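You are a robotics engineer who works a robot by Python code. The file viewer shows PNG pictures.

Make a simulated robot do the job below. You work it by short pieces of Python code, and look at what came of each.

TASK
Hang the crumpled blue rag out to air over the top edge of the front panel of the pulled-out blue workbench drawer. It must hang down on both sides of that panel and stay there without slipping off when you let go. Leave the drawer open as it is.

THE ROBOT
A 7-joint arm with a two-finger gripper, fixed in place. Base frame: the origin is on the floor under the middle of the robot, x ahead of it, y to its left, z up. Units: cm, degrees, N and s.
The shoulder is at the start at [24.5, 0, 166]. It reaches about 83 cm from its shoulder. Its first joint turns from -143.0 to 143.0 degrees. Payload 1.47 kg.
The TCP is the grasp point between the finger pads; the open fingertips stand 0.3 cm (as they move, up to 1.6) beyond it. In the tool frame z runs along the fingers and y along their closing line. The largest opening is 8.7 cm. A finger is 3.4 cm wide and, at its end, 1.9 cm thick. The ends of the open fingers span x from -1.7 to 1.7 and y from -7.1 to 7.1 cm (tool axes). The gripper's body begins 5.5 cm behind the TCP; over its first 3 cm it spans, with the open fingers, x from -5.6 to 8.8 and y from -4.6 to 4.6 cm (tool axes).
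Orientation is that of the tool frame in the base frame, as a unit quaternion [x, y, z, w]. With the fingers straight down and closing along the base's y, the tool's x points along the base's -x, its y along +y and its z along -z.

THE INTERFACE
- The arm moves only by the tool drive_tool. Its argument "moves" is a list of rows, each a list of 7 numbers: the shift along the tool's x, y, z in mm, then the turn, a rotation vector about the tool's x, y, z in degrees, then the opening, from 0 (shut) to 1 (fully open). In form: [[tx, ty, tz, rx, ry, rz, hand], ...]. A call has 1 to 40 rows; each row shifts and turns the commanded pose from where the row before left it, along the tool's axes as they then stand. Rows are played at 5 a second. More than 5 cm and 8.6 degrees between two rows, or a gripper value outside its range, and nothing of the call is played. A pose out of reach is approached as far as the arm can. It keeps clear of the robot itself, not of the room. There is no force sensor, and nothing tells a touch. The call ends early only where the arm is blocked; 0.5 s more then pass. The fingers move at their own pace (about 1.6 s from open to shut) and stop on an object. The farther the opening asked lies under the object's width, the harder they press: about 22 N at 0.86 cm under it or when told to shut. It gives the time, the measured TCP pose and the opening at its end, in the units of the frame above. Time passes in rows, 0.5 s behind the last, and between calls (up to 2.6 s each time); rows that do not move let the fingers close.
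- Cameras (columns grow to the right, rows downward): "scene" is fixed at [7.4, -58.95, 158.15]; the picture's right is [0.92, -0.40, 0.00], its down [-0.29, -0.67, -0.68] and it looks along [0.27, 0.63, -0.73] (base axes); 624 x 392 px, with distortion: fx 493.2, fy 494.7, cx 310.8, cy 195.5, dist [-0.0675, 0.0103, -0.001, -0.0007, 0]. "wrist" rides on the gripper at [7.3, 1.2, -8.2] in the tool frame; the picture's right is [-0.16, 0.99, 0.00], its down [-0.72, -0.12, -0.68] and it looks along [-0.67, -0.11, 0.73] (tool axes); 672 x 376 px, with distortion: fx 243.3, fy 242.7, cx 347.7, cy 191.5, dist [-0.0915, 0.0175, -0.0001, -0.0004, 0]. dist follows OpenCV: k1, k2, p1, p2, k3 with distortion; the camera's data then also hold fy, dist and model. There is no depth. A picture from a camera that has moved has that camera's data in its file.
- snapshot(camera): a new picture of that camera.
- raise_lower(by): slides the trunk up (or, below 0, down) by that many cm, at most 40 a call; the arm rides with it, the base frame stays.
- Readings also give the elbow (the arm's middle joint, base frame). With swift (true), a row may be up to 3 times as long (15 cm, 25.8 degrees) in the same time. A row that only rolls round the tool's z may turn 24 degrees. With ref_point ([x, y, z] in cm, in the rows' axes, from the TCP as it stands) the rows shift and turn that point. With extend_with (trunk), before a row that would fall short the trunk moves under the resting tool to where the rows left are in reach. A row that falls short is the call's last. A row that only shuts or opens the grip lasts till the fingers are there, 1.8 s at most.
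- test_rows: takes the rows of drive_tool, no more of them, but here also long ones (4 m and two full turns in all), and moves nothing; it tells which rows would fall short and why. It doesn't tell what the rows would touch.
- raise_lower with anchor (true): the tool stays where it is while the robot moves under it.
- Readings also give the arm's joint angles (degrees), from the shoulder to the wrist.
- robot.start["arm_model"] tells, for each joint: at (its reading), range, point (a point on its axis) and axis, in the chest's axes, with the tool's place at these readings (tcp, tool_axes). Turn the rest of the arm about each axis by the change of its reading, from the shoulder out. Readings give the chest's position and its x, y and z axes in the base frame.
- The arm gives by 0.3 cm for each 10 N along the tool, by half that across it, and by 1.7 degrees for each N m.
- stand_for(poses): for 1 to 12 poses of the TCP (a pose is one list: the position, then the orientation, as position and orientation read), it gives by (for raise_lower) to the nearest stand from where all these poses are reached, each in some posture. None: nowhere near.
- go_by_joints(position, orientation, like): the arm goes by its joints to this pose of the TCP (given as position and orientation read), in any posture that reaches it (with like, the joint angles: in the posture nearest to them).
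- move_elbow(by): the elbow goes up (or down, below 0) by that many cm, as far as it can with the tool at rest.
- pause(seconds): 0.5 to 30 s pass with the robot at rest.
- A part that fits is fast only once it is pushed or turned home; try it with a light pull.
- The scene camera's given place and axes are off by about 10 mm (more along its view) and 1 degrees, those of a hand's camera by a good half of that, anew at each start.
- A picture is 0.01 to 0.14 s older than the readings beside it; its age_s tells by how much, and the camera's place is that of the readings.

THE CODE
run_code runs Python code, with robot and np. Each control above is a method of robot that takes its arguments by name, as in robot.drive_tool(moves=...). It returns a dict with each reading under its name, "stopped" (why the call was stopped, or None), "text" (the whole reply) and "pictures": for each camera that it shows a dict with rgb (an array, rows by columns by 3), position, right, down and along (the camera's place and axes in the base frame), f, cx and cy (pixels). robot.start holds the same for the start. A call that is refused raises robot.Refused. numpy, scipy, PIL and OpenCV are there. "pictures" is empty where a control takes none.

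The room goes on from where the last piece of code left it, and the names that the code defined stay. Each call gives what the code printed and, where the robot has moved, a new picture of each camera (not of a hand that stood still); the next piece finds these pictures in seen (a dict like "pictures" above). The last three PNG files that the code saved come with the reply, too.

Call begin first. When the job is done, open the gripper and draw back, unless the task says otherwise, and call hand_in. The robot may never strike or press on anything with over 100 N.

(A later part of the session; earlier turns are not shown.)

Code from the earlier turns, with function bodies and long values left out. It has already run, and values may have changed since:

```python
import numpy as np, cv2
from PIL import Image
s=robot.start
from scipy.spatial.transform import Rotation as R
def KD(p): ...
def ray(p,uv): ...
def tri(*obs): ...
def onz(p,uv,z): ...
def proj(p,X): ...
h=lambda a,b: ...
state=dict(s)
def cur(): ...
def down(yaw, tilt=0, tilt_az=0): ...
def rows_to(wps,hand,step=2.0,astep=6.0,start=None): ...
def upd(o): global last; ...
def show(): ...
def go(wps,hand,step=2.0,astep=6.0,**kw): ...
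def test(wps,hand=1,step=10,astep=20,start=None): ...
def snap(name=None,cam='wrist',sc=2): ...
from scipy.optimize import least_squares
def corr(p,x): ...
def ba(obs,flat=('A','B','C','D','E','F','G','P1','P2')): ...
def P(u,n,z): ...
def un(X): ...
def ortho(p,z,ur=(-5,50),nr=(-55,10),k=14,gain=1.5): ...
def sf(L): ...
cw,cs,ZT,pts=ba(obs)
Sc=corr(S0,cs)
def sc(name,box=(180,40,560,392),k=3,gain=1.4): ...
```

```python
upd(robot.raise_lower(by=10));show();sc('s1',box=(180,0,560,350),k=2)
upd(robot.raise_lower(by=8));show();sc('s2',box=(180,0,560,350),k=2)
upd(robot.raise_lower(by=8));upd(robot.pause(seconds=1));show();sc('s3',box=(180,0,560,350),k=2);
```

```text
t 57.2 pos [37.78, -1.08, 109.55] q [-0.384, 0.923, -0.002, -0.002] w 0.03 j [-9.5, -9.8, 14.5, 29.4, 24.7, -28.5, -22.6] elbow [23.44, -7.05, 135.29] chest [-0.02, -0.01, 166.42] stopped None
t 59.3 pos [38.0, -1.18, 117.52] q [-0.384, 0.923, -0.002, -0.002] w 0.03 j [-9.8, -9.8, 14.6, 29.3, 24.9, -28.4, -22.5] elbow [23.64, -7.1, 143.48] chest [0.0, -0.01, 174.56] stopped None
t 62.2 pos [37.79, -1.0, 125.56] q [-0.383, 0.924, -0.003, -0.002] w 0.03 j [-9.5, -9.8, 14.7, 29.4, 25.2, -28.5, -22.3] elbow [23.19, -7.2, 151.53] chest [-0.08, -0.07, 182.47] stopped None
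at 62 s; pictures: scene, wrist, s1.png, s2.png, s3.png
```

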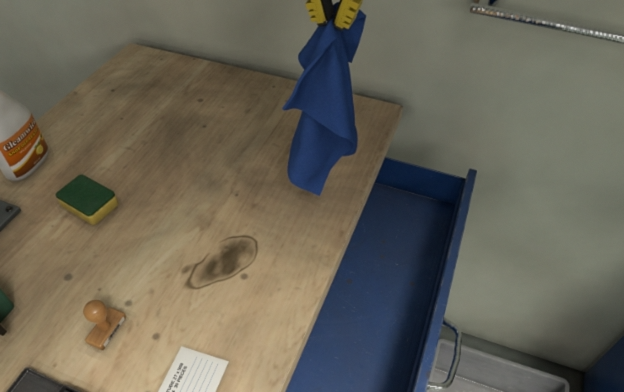

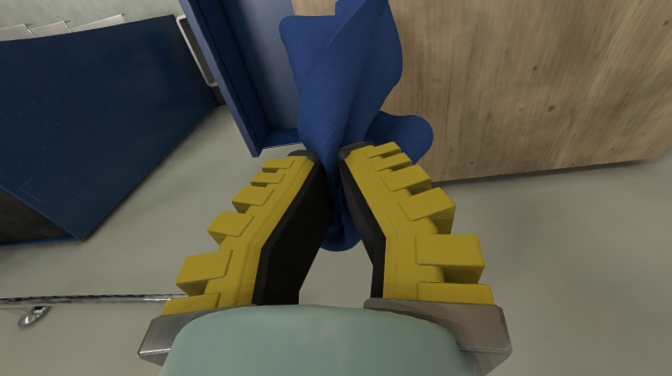

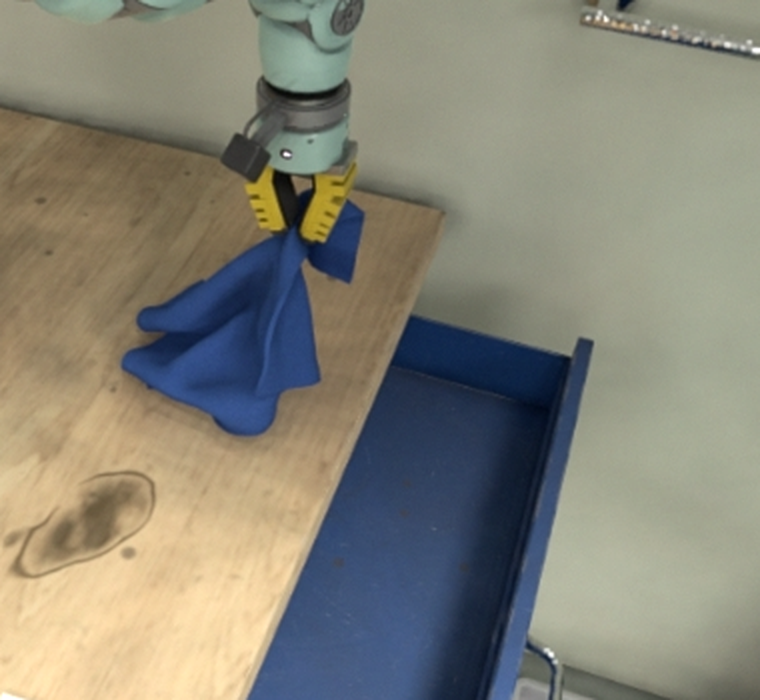

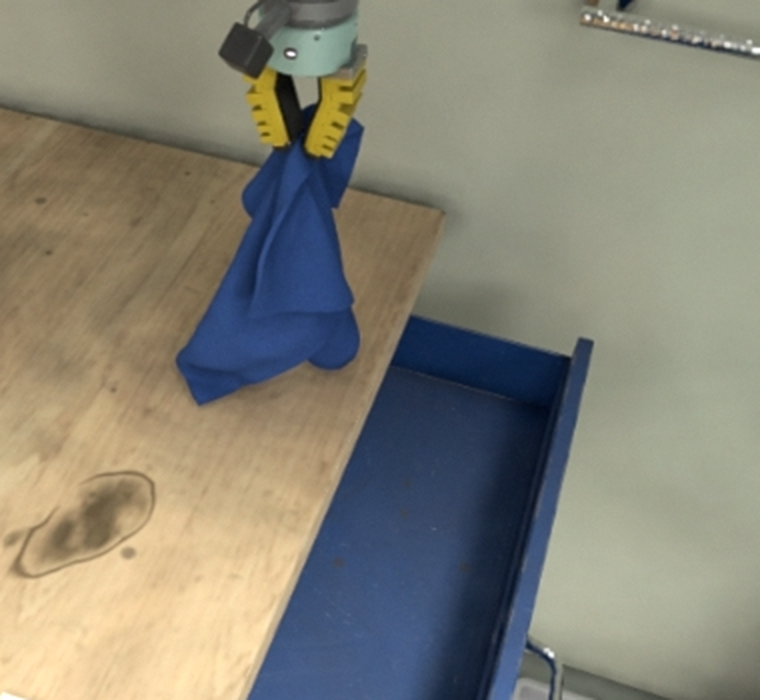

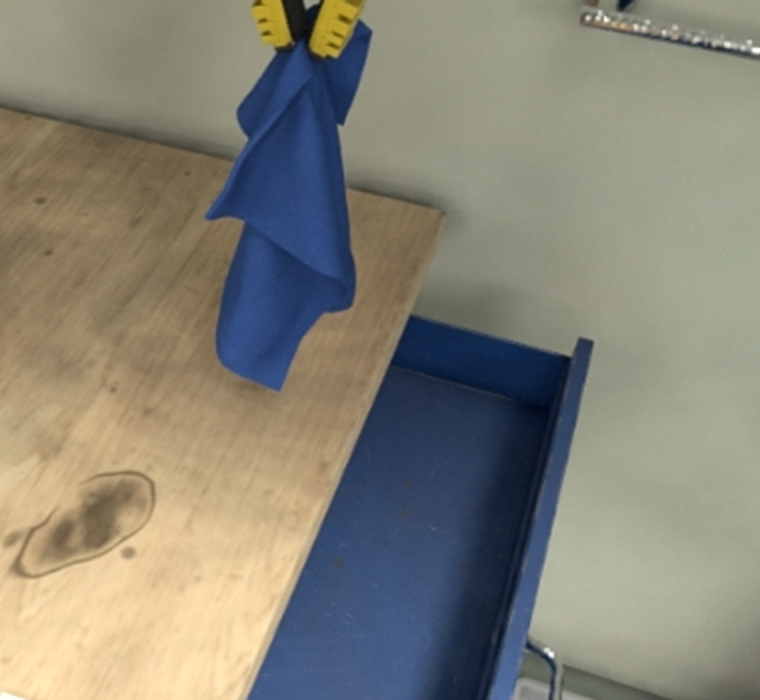

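```python
def near_vert(p,uv,xy):
    o,d=ray(p,uv);t=((np.array(xy)-o[:2])@d[:2])/(d[:2]@d[:2]);return o+t*d
print(un(near_vert(Sc,(319.5,195),state['position'][:2])))
am=s['arm_model'];AX=np.array(am['axis']);PT=np.array(am['point']);AT=np.array(am['at']);RG=np.array(am['range'])
def fk(q):
    Rm=np.eye(3);t=np.zeros(3);js=[]
    for i in range(7):
        js.append(Rm@PT[i]+t)
        Ri=R.from_rotvec(np.radians(AX[i]*(q[i]-AT[i]))).as_matrix()
        t=t+Rm@(PT[i]-Ri@PT[i]);Rm=Rm@Ri
    return Rm@np.array(am['tcp'])+t,R.from_matrix(Rm@np.array(am['tool_axes']).T),js
print(fk(state['joint angles'])[0]+state['chest position'],state['position'])
def ik(p,Q,cz,q0=None):
    best=None
    for q0 in ([state['joint angles']] if q0 is None else [q0])+[[40,15,0,10,0,-20,-80],[30,20,15,10,30,-20,-40]]:
        f=lambda q:(lambda a:np.r_[a[0]+[0,0,cz]-p,np.degrees((a[1].inv()*Q).as_rotvec())*.3])(fk(q))
        o=least_squares(f,np.clip(q0,RG[:,0]+.1,RG[:,1]-.1),bounds=(RG[:,0],RG[:,1]))
        if best is None or o.cost<best.cost-1e-6:best=o
    return round(float(np.linalg.norm(best.fun)),1),best.x.round(0)
for cz in (140,135,130):
  for a in ((19,-9,106),(19,3,104),(19,10,100),(19,14,94),(19,14,88),(19,10,88)):
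    print(cz,a,[ik(P(*a),down(45,t,-45),cz)[0] for t in (0,15,30,45,60)])
```

```text
[ 21.46 -26.97  88.34]
[ 38.24089493   2.86562883 126.30069242] [37.79, -1.0, 125.56]
140 (19, -9, 106) [0.0, 0.0, 0.0, 0.0, 0.0]
140 (19, 3, 104) [4.0, 1.0, 0.0, 0.0, 0.0]
140 (19, 10, 100) [9.6, 6.9, 4.7, 3.2, 3.1]
140 (19, 14, 94) [14.2, 12.0, 10.3, 9.3, 9.2]
140 (19, 14, 88) [16.6, 14.7, 13.3, 12.7, 12.8]
140 (19, 10, 88) [13.7, 11.7, 10.3, 9.7, 10.0]
135 (19, -9, 106) [0.0, 0.0, 0.0, 0.0, 0.0]
135 (19, 3, 104) [3.4, 0.4, 0.0, 0.0, 0.0]
135 (19, 10, 100) [8.6, 5.8, 3.3, 1.3, 0.8]
135 (19, 14, 94) [12.7, 10.2, 8.2, 6.9, 6.5]
135 (19, 14, 88) [14.6, 12.4, 10.7, 9.8, 9.8]
135 (19, 10, 88) [11.7, 9.4, 7.6, 6.7, 6.9]
130 (19, -9, 106) [0.0, 0.0, 0.0, 0.0, 0.0]
130 (19, 3, 104) [3.3, 0.2, 0.0, 0.0, 0.0]
130 (19, 10, 100) [8.1, 5.1, 2.4, 0.1, 0.0]
130 (19, 14, 94) [11.6, 9.0, 6.6, 4.9, 4.2]
130 (19, 14, 88) [13.0, 10.5, 8.6, 7.3, 7.0]
130 (19, 10, 88) [10.1, 7.5, 5.4, 4.1, 4.1]
at 62 s; pictures: none, as the robot has not moved
```

```python
test([(P(21,-18,128),down(45)),(P(20,-10,128),down(45))],step=2)
go([(P(21,-18,128),down(45)),(P(20,-10,128),down(45))],0,step=1.2)
upd(robot.raise_lower(by=-12));upd(robot.pause(seconds=1));show();print(un(state['position']))
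sc('s1',box=(260,0,560,330),k=3);snap('v19');
```

```text
every row is in reach
t 67.4 pos [50.04, -11.55, 128.16] q [-0.385, 0.923, 0.002, 0.002] w 0.03 j [-1.8, 0.2, 21.4, 21.4, 43.2, -29.0, -46.5] elbow [34.33, -11.33, 153.59] chest [-0.08, -0.07, 182.47] stopped None
t 70.5 pos [50.05, -11.6, 116.12] q [-0.385, 0.923, 0.001, 0.003] w 0.03 j [-2.4, 0.1, 21.5, 21.1, 43.4, -28.8, -46.4] elbow [34.05, -11.31, 141.79] chest [-0.0, 0.01, 170.7] stopped None
[ 19.98  -9.93 116.12]
view 19
at 71 s; pictures: scene, wrist, s1.png, v19.png
```

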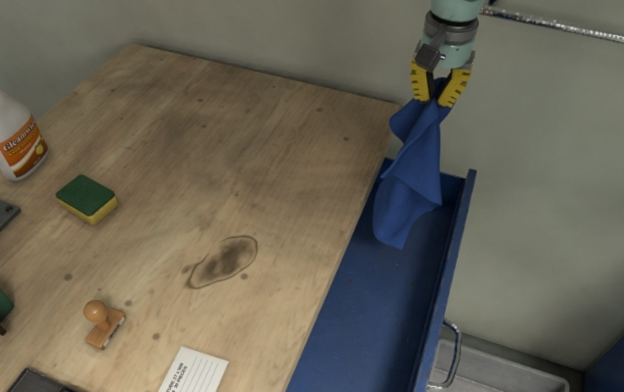

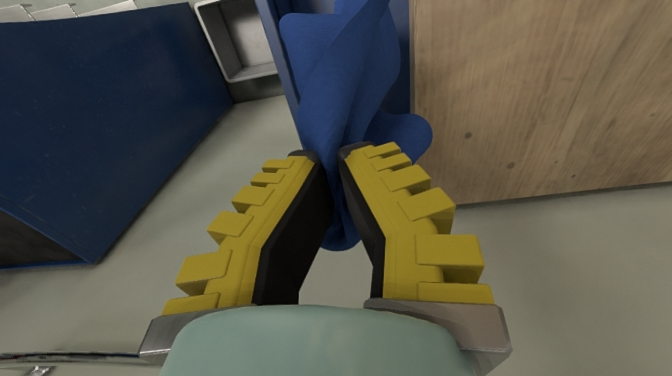

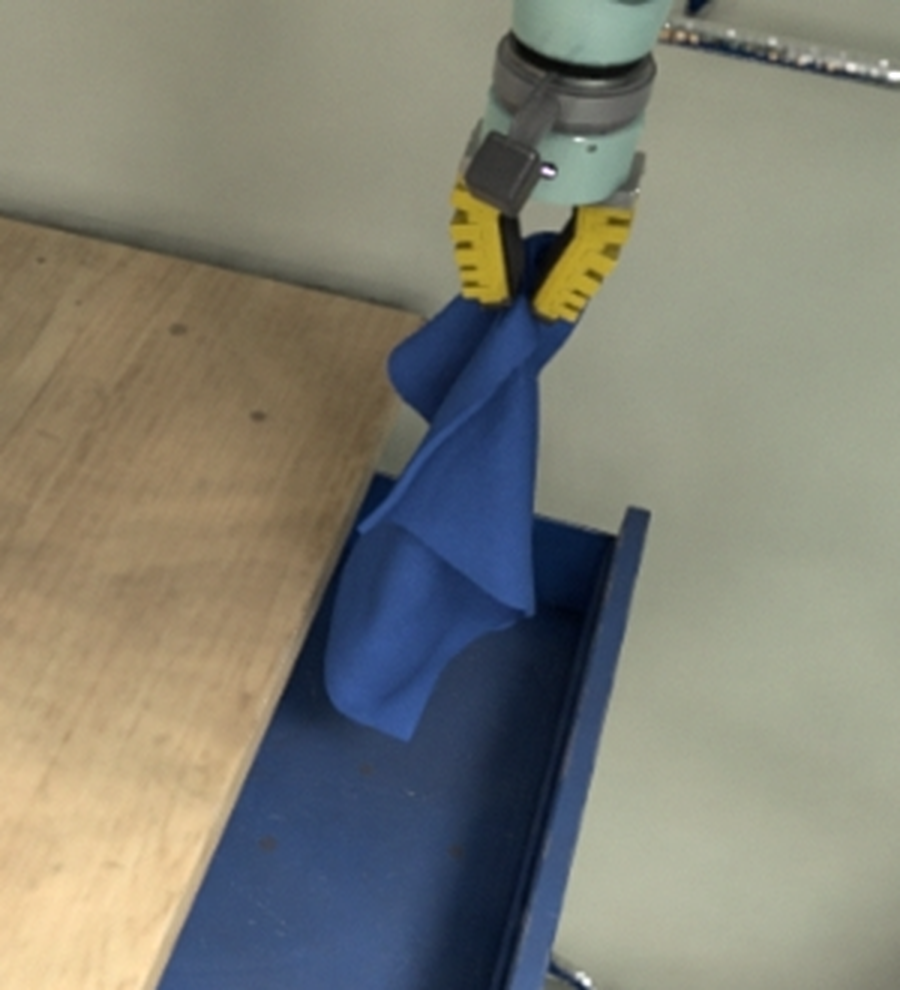

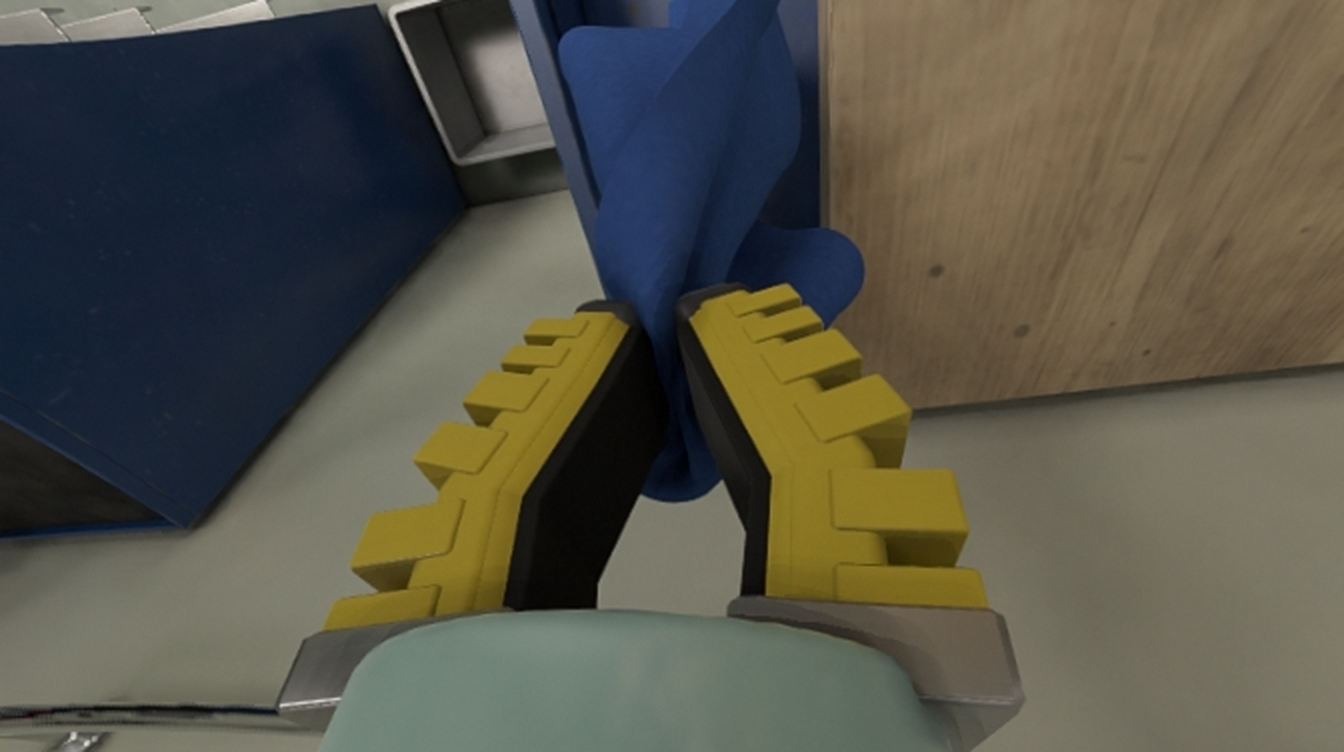

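```python
upd(robot.raise_lower(by=5));upd(robot.pause(seconds=.5))
shots=[]
def shot(name):
    p=sc(name,box=(300,0,540,300),k=3,gain=1.6);shots.append((corr(p,cs),cur()))
shot('s1')
go([(P(20,-10,121),down(-5))],0,astep=4);upd(robot.pause(seconds=1));shot('s2')
go([(P(20,-10,121),down(-50))],0,astep=4);upd(robot.pause(seconds=1));shot('s3')
```

```text
t 77.9 pos [50.1, -11.71, 120.88] q [0.043, 0.999, -0.001, -0.001] w 0.03 j [5.9, 1.0, 15.6, 22.2, 31.1, -30.6, -1.5] elbow [34.43, -9.41, 145.05] chest [0.09, -0.08, 175.38] stopped None
t 82.1 pos [50.03, -11.57, 120.97] q [0.424, 0.905, -0.001, 0.0] w 0.03 j [14.4, 1.2, 9.0, 23.3, 18.1, -32.3, 36.8] elbow [34.18, -7.62, 144.18] chest [0.09, -0.08, 175.39] stopped None
at 83 s; pictures: scene, wrist, s1.png, s2.png, s3.png
```

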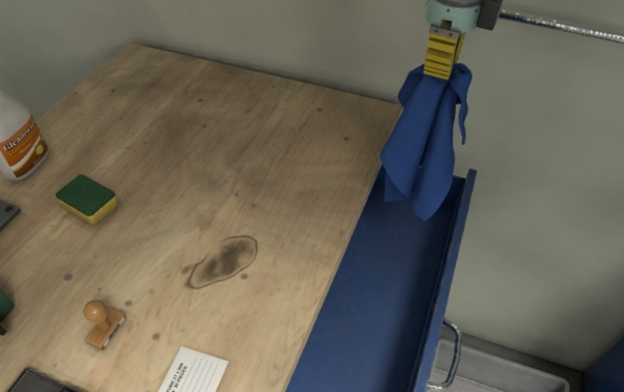

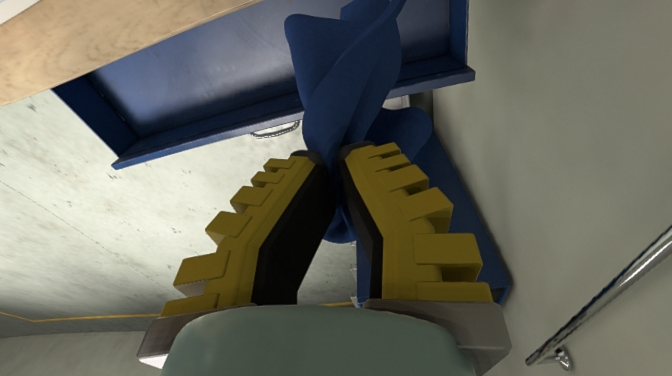

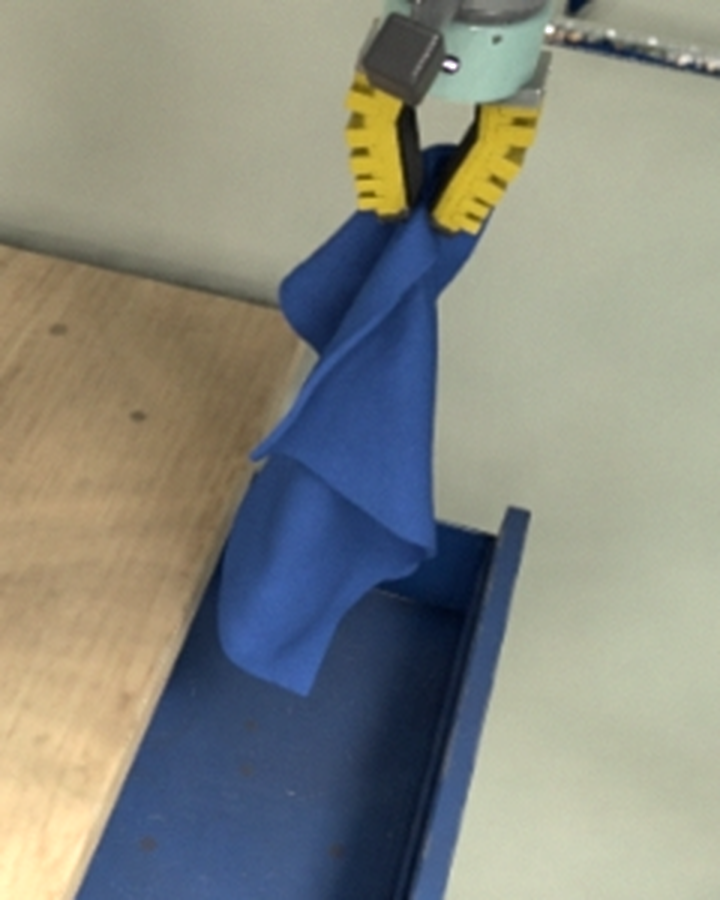

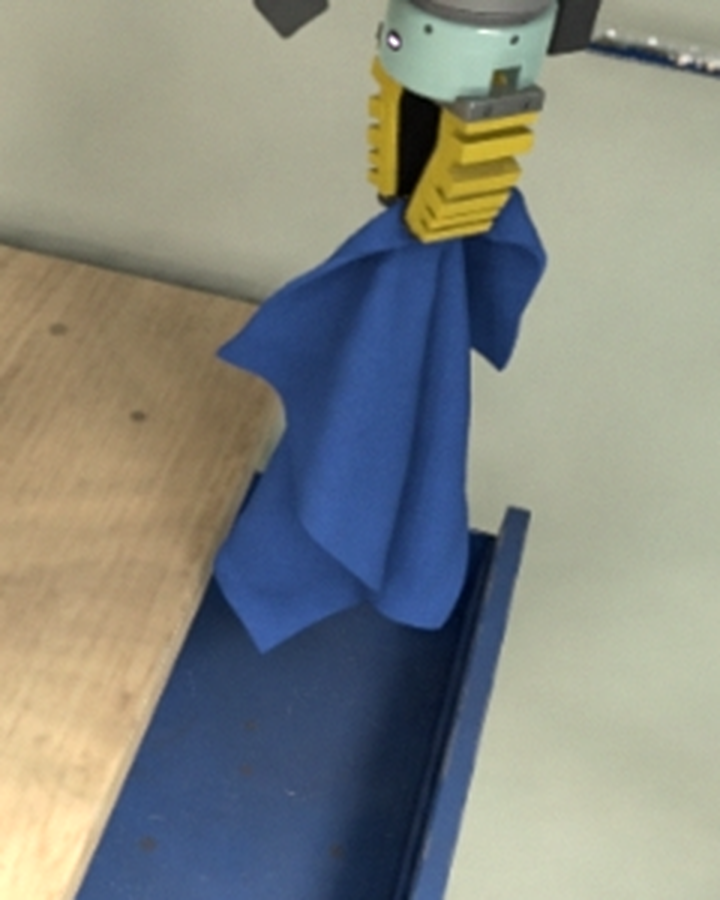

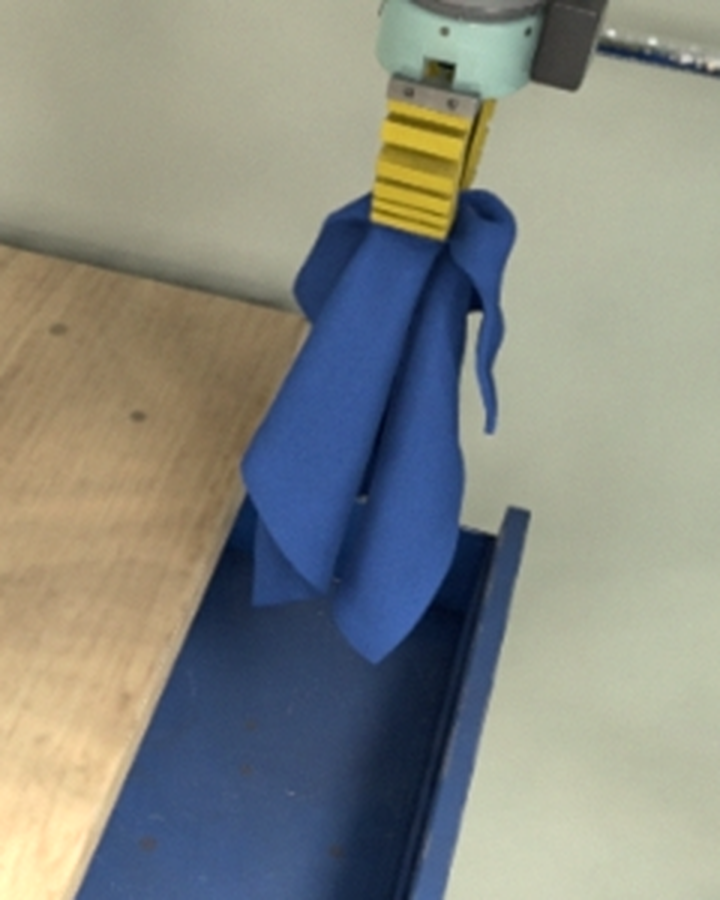

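```python
def intool(i):
    c,(p,r)=shots[i];q=dict(c);ri=r.inv()
    q['position']=ri.apply(c['position']-p)
    for k in('right','down','along'):q[k]=ri.apply(c[k])
    return q
f3=lambda a,b:(300+(a+.5)/3-.5,(b+.5)/3-.5)
for n,L in {'BL':{0:(308,695),1:(263,653),2:(253,605)},'BR':{1:(443,628),2:(376,663)},'T2':{0:(433,553),1:(377,592),2:(323,595)},'T1':{1:(502,371),2:(491,433)},'side':{0:(253,458),1:(218,352)}}.items():
    print(n,tri(*[(intool(i),f3(*uv)) for i,uv in L.items()]))
go([(P(20,-10,121),down(45))],0,astep=4)
upd(robot.raise_lower(by=-5));show()
for t in (0,15,30):
  for n in (2,5,8):
    print(t,n,sf([(P(20,n,120),down(45,t,-45))]),sf([(P(20,n,103),down(45,t,-45))]),sf([(P(20,n,92),down(45,t,-45))]))
```

```text
BL (array([ 4.75, -0.24, 31.36]), [0.44, 0.35, 0.21])
BR (array([-4.09, -5.33, 26.44]), [0.02, 0.02])
T2 (array([ 0.04, -4.82, 22.76]), [0.33, 0.6, 0.39])
T1 (array([-6.17, -1.44, 11.19]), [0.15, 0.15])
side (array([ 7.57,  4.79, 11.54]), [0.35, 0.35])
t 88.5 pos [50.07, -11.55, 120.99] q [-0.382, 0.924, -0.001, -0.001] w 0.03 j [-1.2, 0.2, 20.8, 21.6, 41.4, -29.3, -46.0] elbow [34.36, -11.19, 146.27] chest [0.09, -0.08, 175.39] stopped None
t 89.7 pos [50.01, -11.53, 116.12] q [-0.381, 0.925, -0.001, -0.001] w 0.03 j [-3.0, 0.1, 21.7, 21.2, 43.4, -28.8, -45.4] elbow [34.32, -10.87, 141.5] chest [0.11, 0.02, 170.67] stopped None
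0 2 by: -10.0 by: -30.0 by: -40.0
0 5 by: -10.0 by: -30.0 by: -40.0
0 8 by: -20.0 by: -40.0 by: -50.0
15 2 by: -10.0 by: -20.0 by: -40.0
15 5 by: -10.0 by: -30.0 by: -40.0
15 8 by: -10.0 by: -30.0 by: -40.0
30 2 by: -10.0 by: -20.0 by: -30.0
30 5 by: -10.0 by: -30.0 by: -40.0
30 8 by: -10.0 by: -30.0 by: -40.0
at 90 s; pictures: scene, wrist
```

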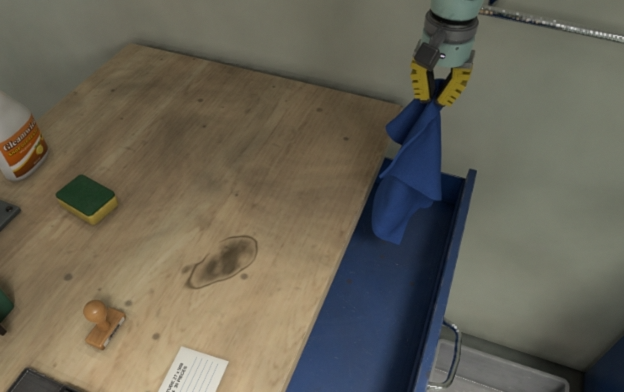

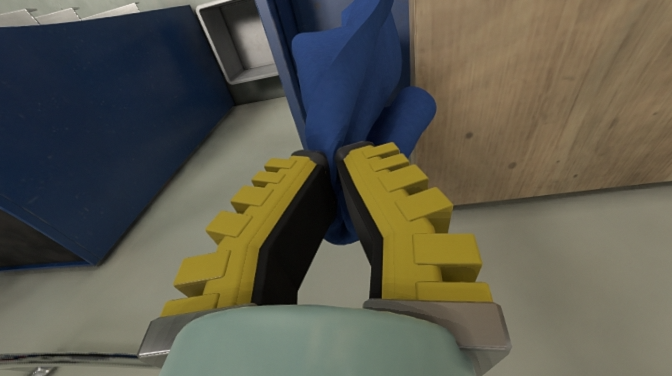

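```python
go([(P(20.5,-8.5,116),down(45))],0,step=1)
upd(robot.raise_lower(by=-8));show()
o=robot.raise_lower(by=-10,anchor=True);upd(o);show()
test([(P(20.5,-3,107.5),down(45,10,-45))],step=1,astep=3)
sc('s1',box=(300,0,540,300),k=3,gain=1.6);
```

```text
t 91.6 pos [50.73, -12.93, 116.07] q [-0.382, 0.924, 0.0, 0.0] w 0.03 j [-3.5, 1.1, 22.0, 19.6, 44.1, -28.3, -49.4] elbow [35.3, -11.78, 141.98] chest [0.11, 0.02, 170.67] stopped None
t 93.1 pos [50.6, -12.97, 108.02] q [-0.383, 0.924, 0.001, 0.002] w 0.03 j [-3.2, 1.0, 22.4, 19.8, 45.2, -28.4, -49.5] elbow [35.11, -11.63, 133.88] chest [0.04, 0.0, 162.45] stopped None
t 95.3 pos [50.71, -12.91, 107.95] q [-0.383, 0.924, 0.002, 0.003] w 0.03 j [14.6, 2.2, 24.9, 28.1, 54.3, -36.8, -41.5] elbow [34.44, -14.35, 127.74] chest [-0.01, -0.02, 152.6] stopped None
every row is in reach
at 95 s; pictures: scene, wrist, s1.png
```

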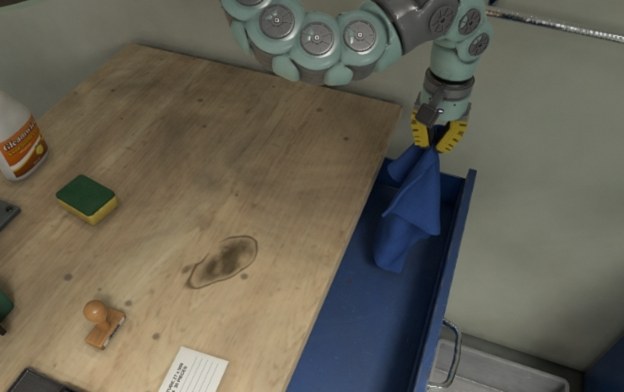

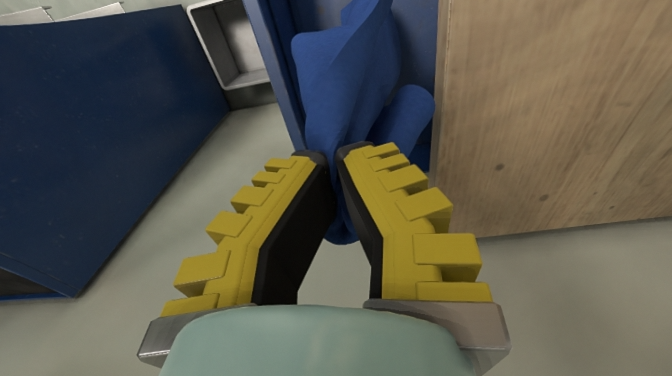

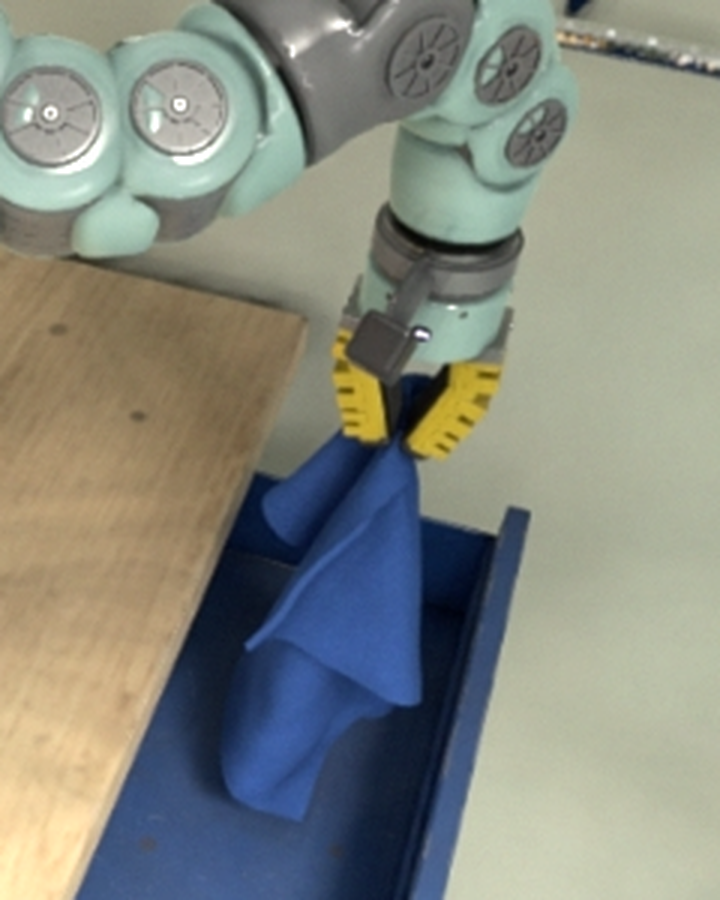

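```python
test([(P(20.5,-1,106),down(45,20,-45))],step=1,astep=3)
go([(P(20.5,-1,106),down(45,20,-45))],0,step=0.8,astep=3)
o=robot.raise_lower(by=-11,anchor=True);upd(o);show()
for a,t in (((20.5,8,102),35),((20.5,12,99),50),((20.5,12,94),50)):
    print(a,t,end=' ');test([(P(*a),down(45,t,-45))],step=1.5,astep=5)
sc('s1',box=(300,40,560,340),k=3,gain=1.6);
```

```text
every row is in reach
t 98.4 pos [56.02, -18.4, 105.99] q [-0.378, 0.909, -0.162, 0.063] w 0.03 j [0.2, 0.4, 29.1, 24.1, 42.7, -27.4, -39.3] elbow [34.93, -13.71, 127.44] chest [-0.02, -0.04, 152.66] stopped None
t 100.8 pos [55.96, -18.45, 106.1] q [-0.378, 0.909, -0.163, 0.063] w 0.03 j [20.2, 5.1, 30.0, 31.6, 55.7, -36.4, -36.8] elbow [35.35, -16.22, 121.96] chest [0.06, 0.02, 141.69] stopped None
(20.5, 8, 102) 35 every row is in reach
(20.5, 12, 99) 50 every row is in reach
(20.5, 12, 94) 50 every row is in reach
at 101 s; pictures: scene, wrist, s1.png
```

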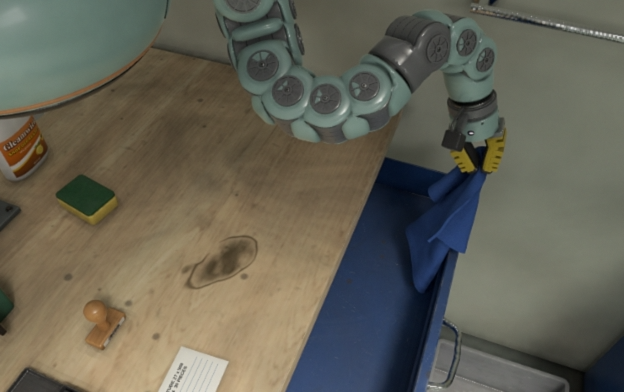

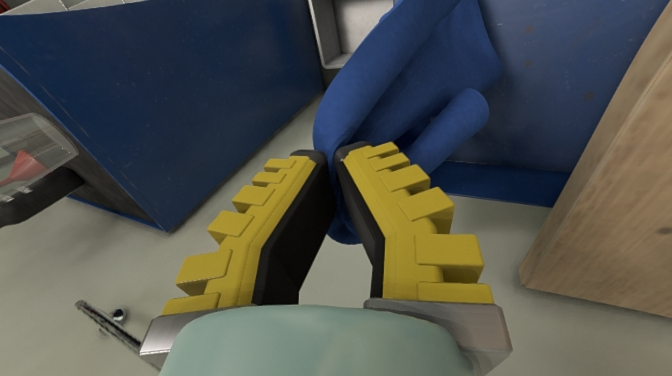

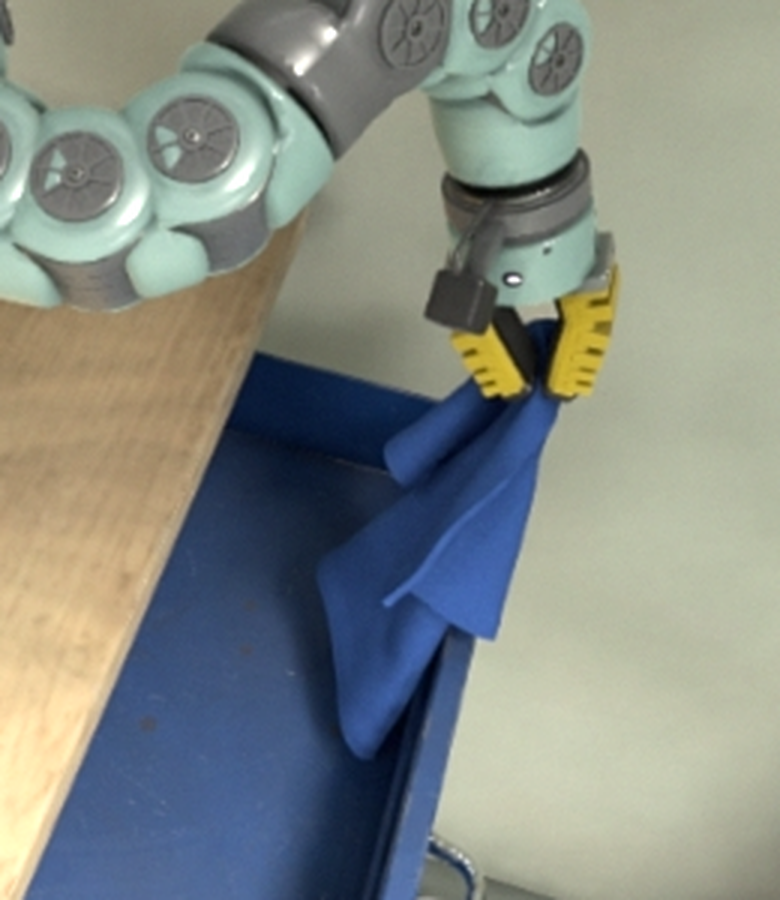

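```python
arc=lambda r,a:P(20.5,-.5+r*np.sin(np.radians(a)),86+r*np.cos(np.radians(a)))
w1=[(arc(19,20),down(45,25,-45)),(arc(17.8,42),down(45,38,-45))]
w2=[(arc(17,62),down(45,50,-45)),(arc(16.5,80),down(45,55,-45))]
test(w1+w2,step=1.5,astep=5)
go(w1,0,step=0.8,astep=3);print(un(state['position']))
sc('s1',box=(330,90,600,360),k=3,gain=1.6);snap('v');
```

```text
would fall short: row 18, 19 (row 18: the arm can't take that pose from this posture; short by 0.4 cm and 0.0 degrees; the last pose is in reach with the trunk moved by -5.0 cm; with extend_with the robot looks for a place from which the rows are in reach)
t 105.3 pos [64.7, -27.08, 98.92] q [-0.36, 0.874, -0.3, 0.124] w 0.03 j [-8.7, 5.2, 28.4, 16.3, 30.9, -20.2, -50.8] elbow [39.92, -13.78, 117.31] chest [-0.0, -0.1, 141.54] stopped None
[20.56 11.37 98.92]
view 20
at 106 s; pictures: scene, wrist, s1.png, v.png
```

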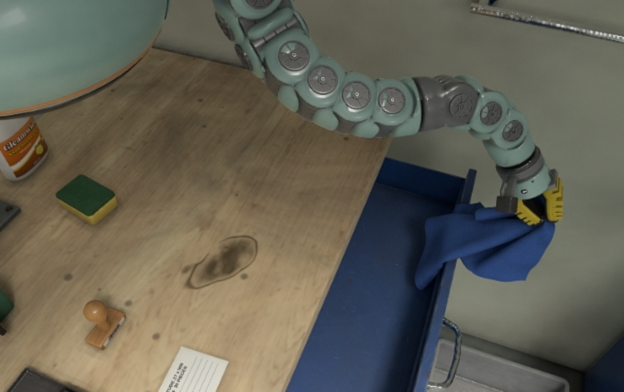

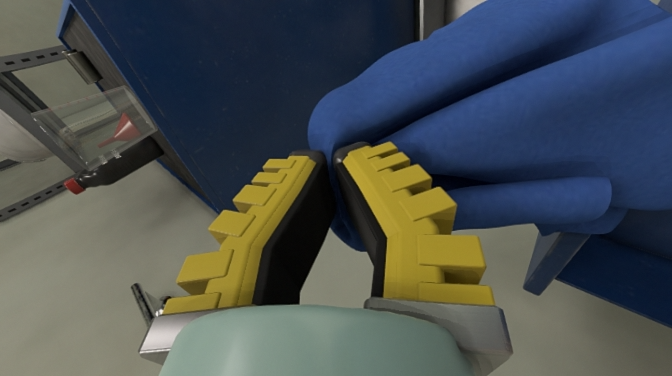

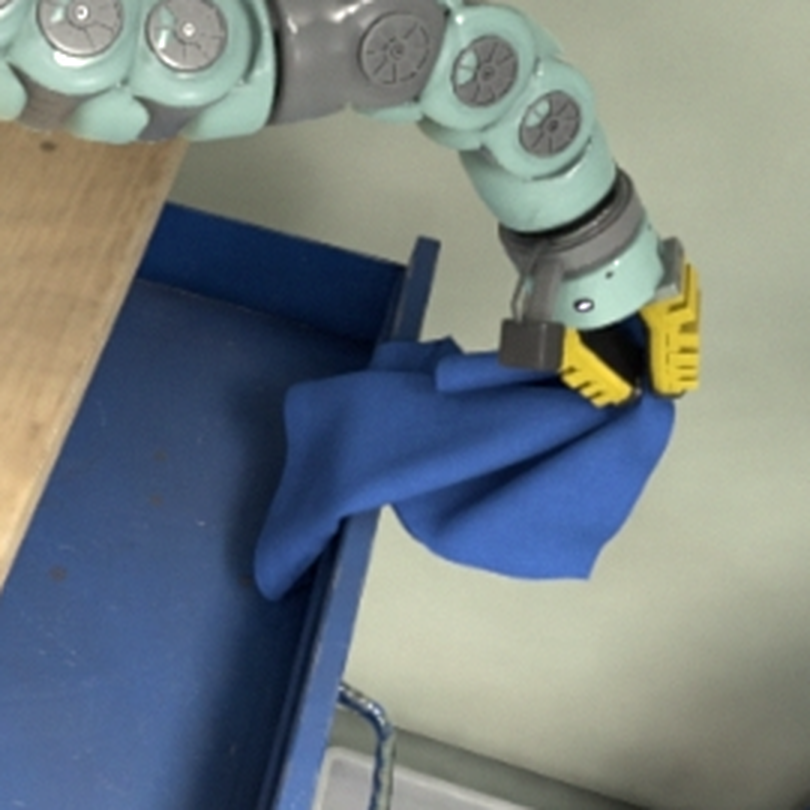

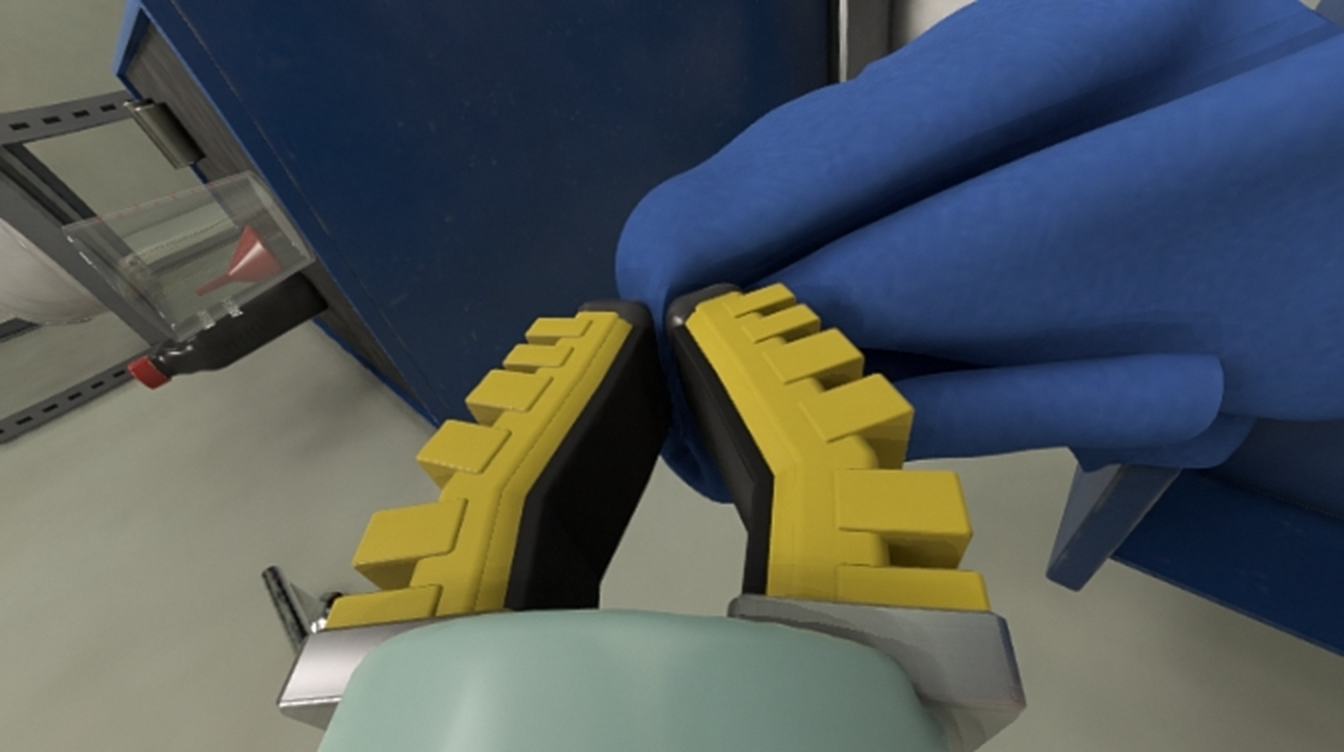

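```python
go([(arc(14.5,38),down(45,35,-45))],0,step=0.5,astep=3);print(un(state['position']))
upd(robot.pause(seconds=.5))
sc('s1',box=(330,90,600,360),k=3,gain=1.6);snap('v');
```

```text
t 107.7 pos [62.64, -24.7, 97.59] q [-0.366, 0.88, -0.278, 0.117] w 0.03 j [-6.5, 3.4, 28.2, 18.7, 31.7, -21.6, -46.2] elbow [38.27, -13.72, 116.6] chest [-0.0, -0.1, 141.54] stopped None
[20.34  8.23 97.59]
view 21
at 108 s; pictures: scene, wrist, s1.png, v.png
```

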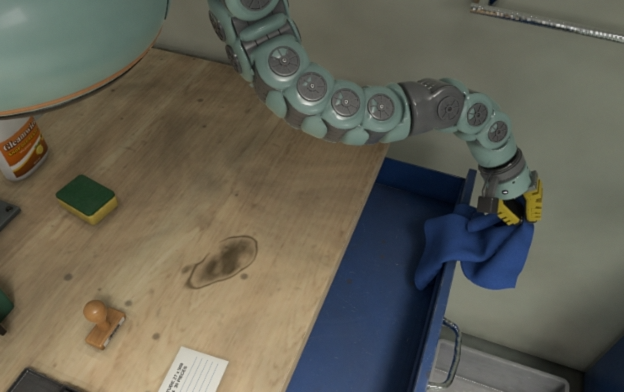

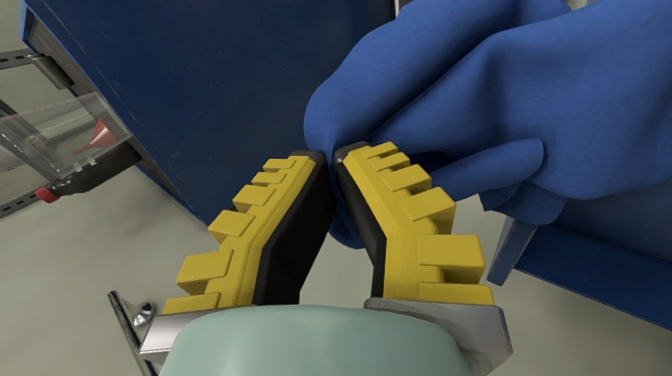

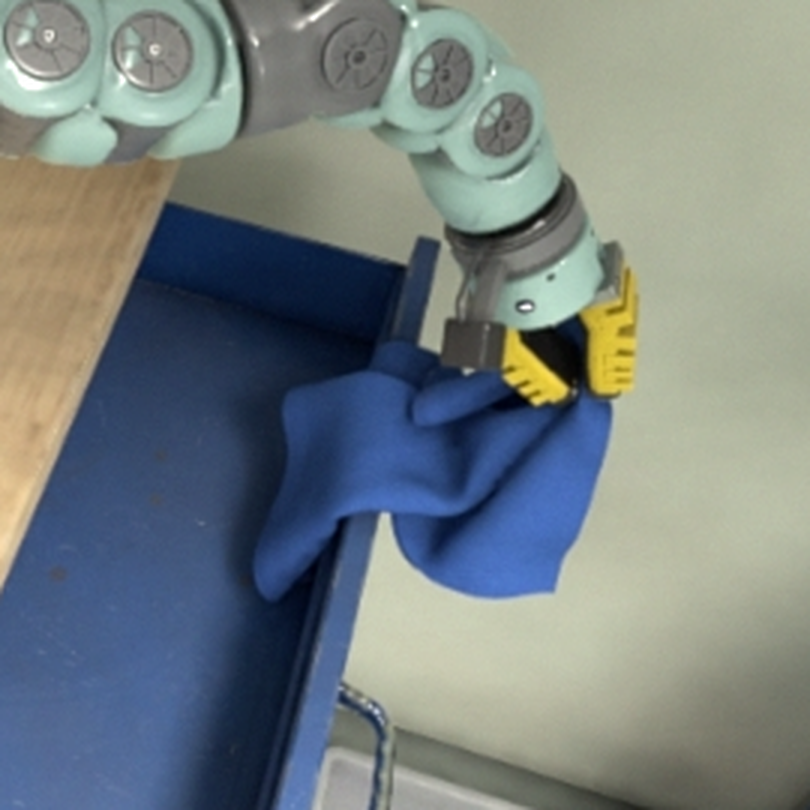

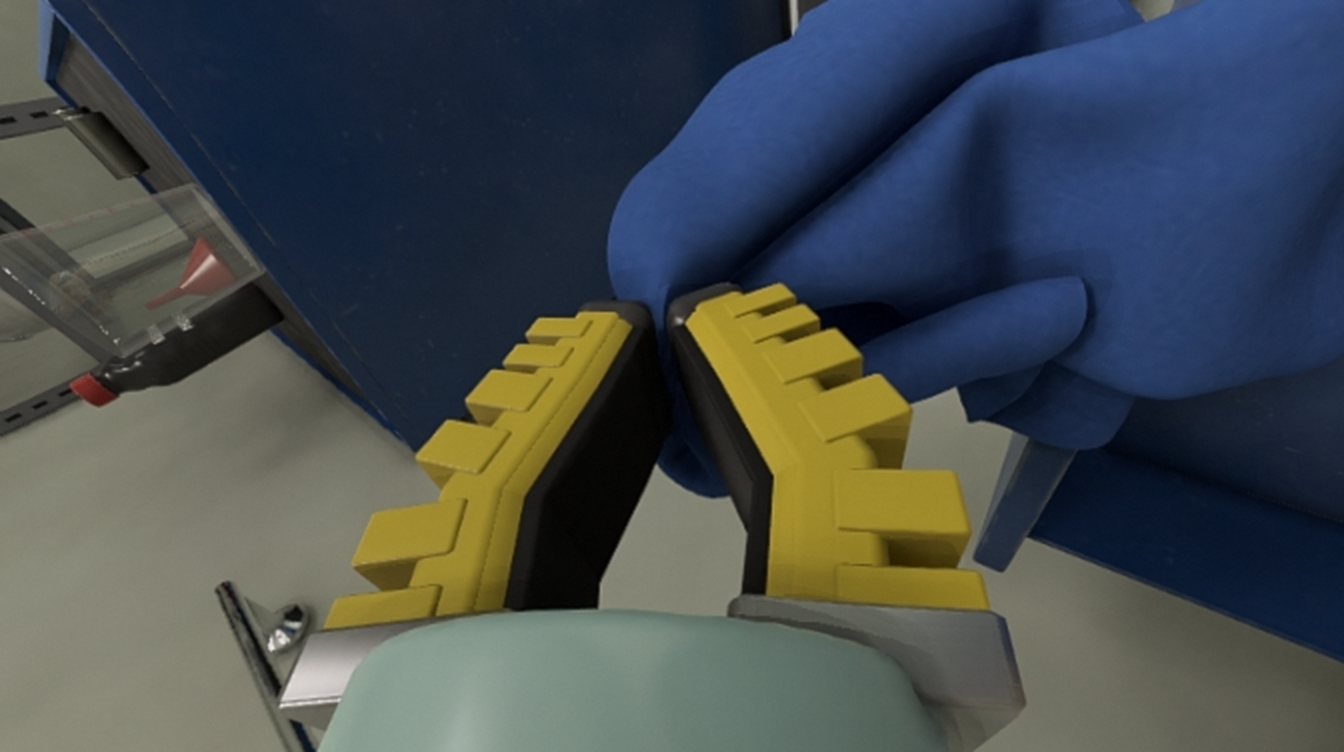

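```python
go([(arc(17,30),down(45,30,-45)),(P(20.5,1,106),down(45,20,-45))],0,step=1,astep=3)
upd(robot.raise_lower(by=6));show()
test([(P(20.5,-7,112),down(45,20,-45))],step=1,astep=3)
go([(P(20.5,-7,112),down(45,20,-45))],0,step=.8,astep=3)
upd(robot.pause(seconds=1));print(un(state['position']))
sc('s1',box=(330,40,600,330),k=3,gain=1.6);
```

```text
t 111.3 pos [57.63, -19.79, 106.05] q [-0.375, 0.91, -0.164, 0.066] w 0.03 j [17.4, 6.0, 28.4, 29.7, 51.0, -36.3, -41.8] elbow [36.92, -16.0, 121.18] chest [-0.0, -0.09, 141.54] stopped None
t 112.6 pos [57.47, -19.75, 111.9] q [-0.375, 0.911, -0.16, 0.065] w 0.03 j [16.9, 6.1, 28.8, 29.4, 51.8, -36.3, -41.8] elbow [37.19, -16.23, 127.09] chest [-0.05, -0.05, 147.4] stopped None
would fall short: row 9 (row 9: joint 3, 4 at its end (1 is at the shoulder); short by 0.4 cm and 1.0 degrees; another posture of the arm reaches the last pose; with extend_with the robot looks for a place from which the rows are in reach)
t 115.3 pos [52.35, -14.44, 112.14] q [-0.378, 0.91, -0.156, 0.064] w 0.03 j [28.0, 4.2, 35.8, 36.6, 71.0, -35.4, -20.9] elbow [32.54, -16.07, 129.94] chest [-0.1, -0.09, 147.49] stopped None
[ 20.36  -6.29 112.17]
at 116 s; pictures: scene, wrist, s1.png
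```

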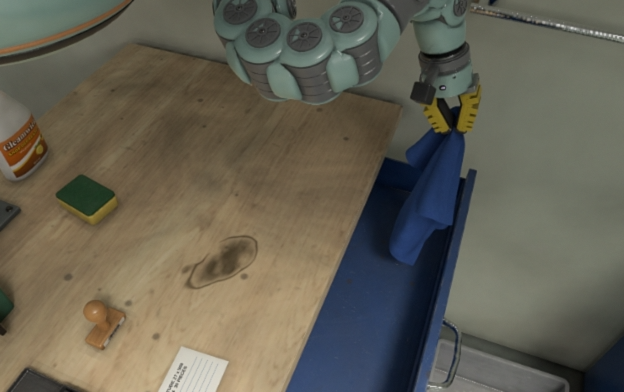

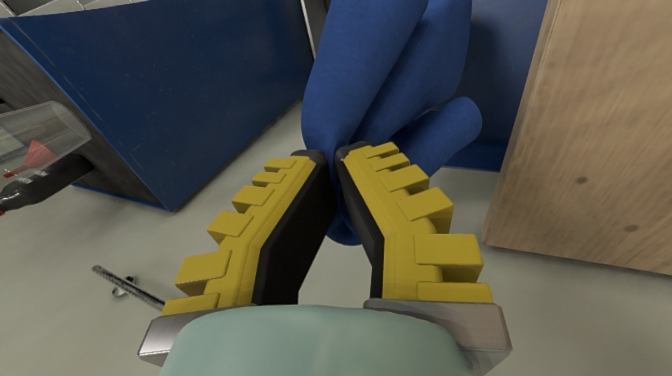

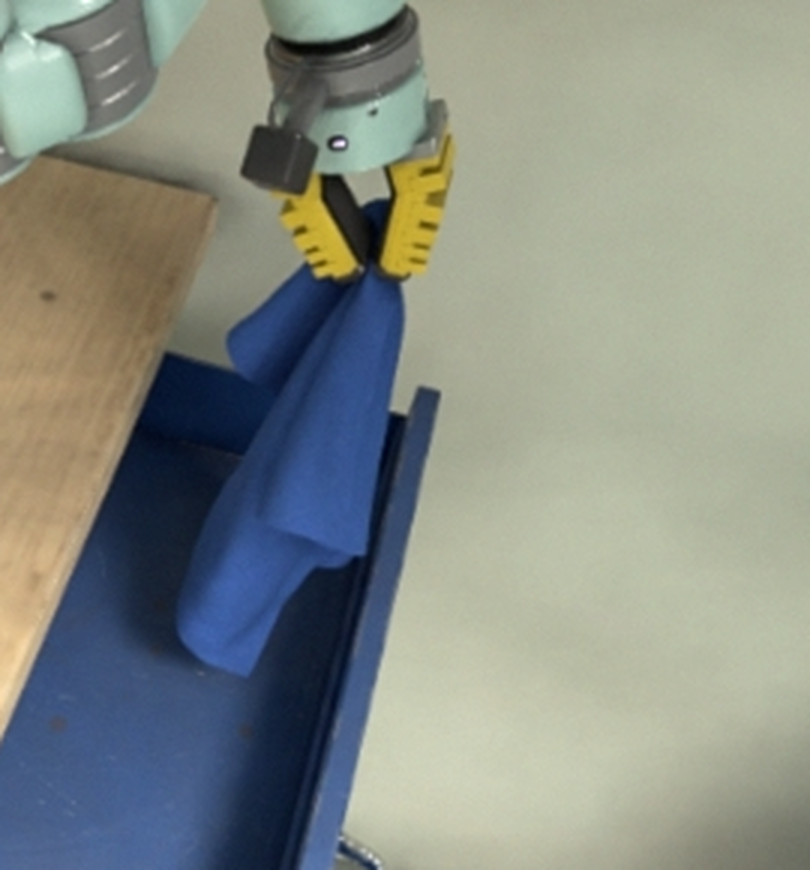

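```python
upd(robot.raise_lower(by=-5));show();sc('s1',box=(330,60,600,350),k=3,gain=1.6)
upd(robot.raise_lower(by=-4.5));show();print(un(state['position']));sc('s2',box=(330,60,600,350),k=3,gain=1.6);
```

```text
t 119.0 pos [52.32, -14.37, 107.16] q [-0.378, 0.91, -0.157, 0.064] w 0.03 j [27.9, 4.2, 36.1, 36.6, 71.4, -35.3, -20.8] elbow [32.52, -16.42, 125.21] chest [0.04, 0.12, 142.56] stopped None
t 120.7 pos [52.22, -14.45, 102.69] q [-0.378, 0.91, -0.156, 0.064] w 0.03 j [28.2, 4.3, 36.1, 36.6, 71.6, -35.2, -20.9] elbow [32.55, -16.51, 120.7] chest [0.0, 0.02, 138.08] stopped None
[ 20.46  -6.39 102.69]
at 121 s; pictures: scene, wrist, s1.png, s2.png
```

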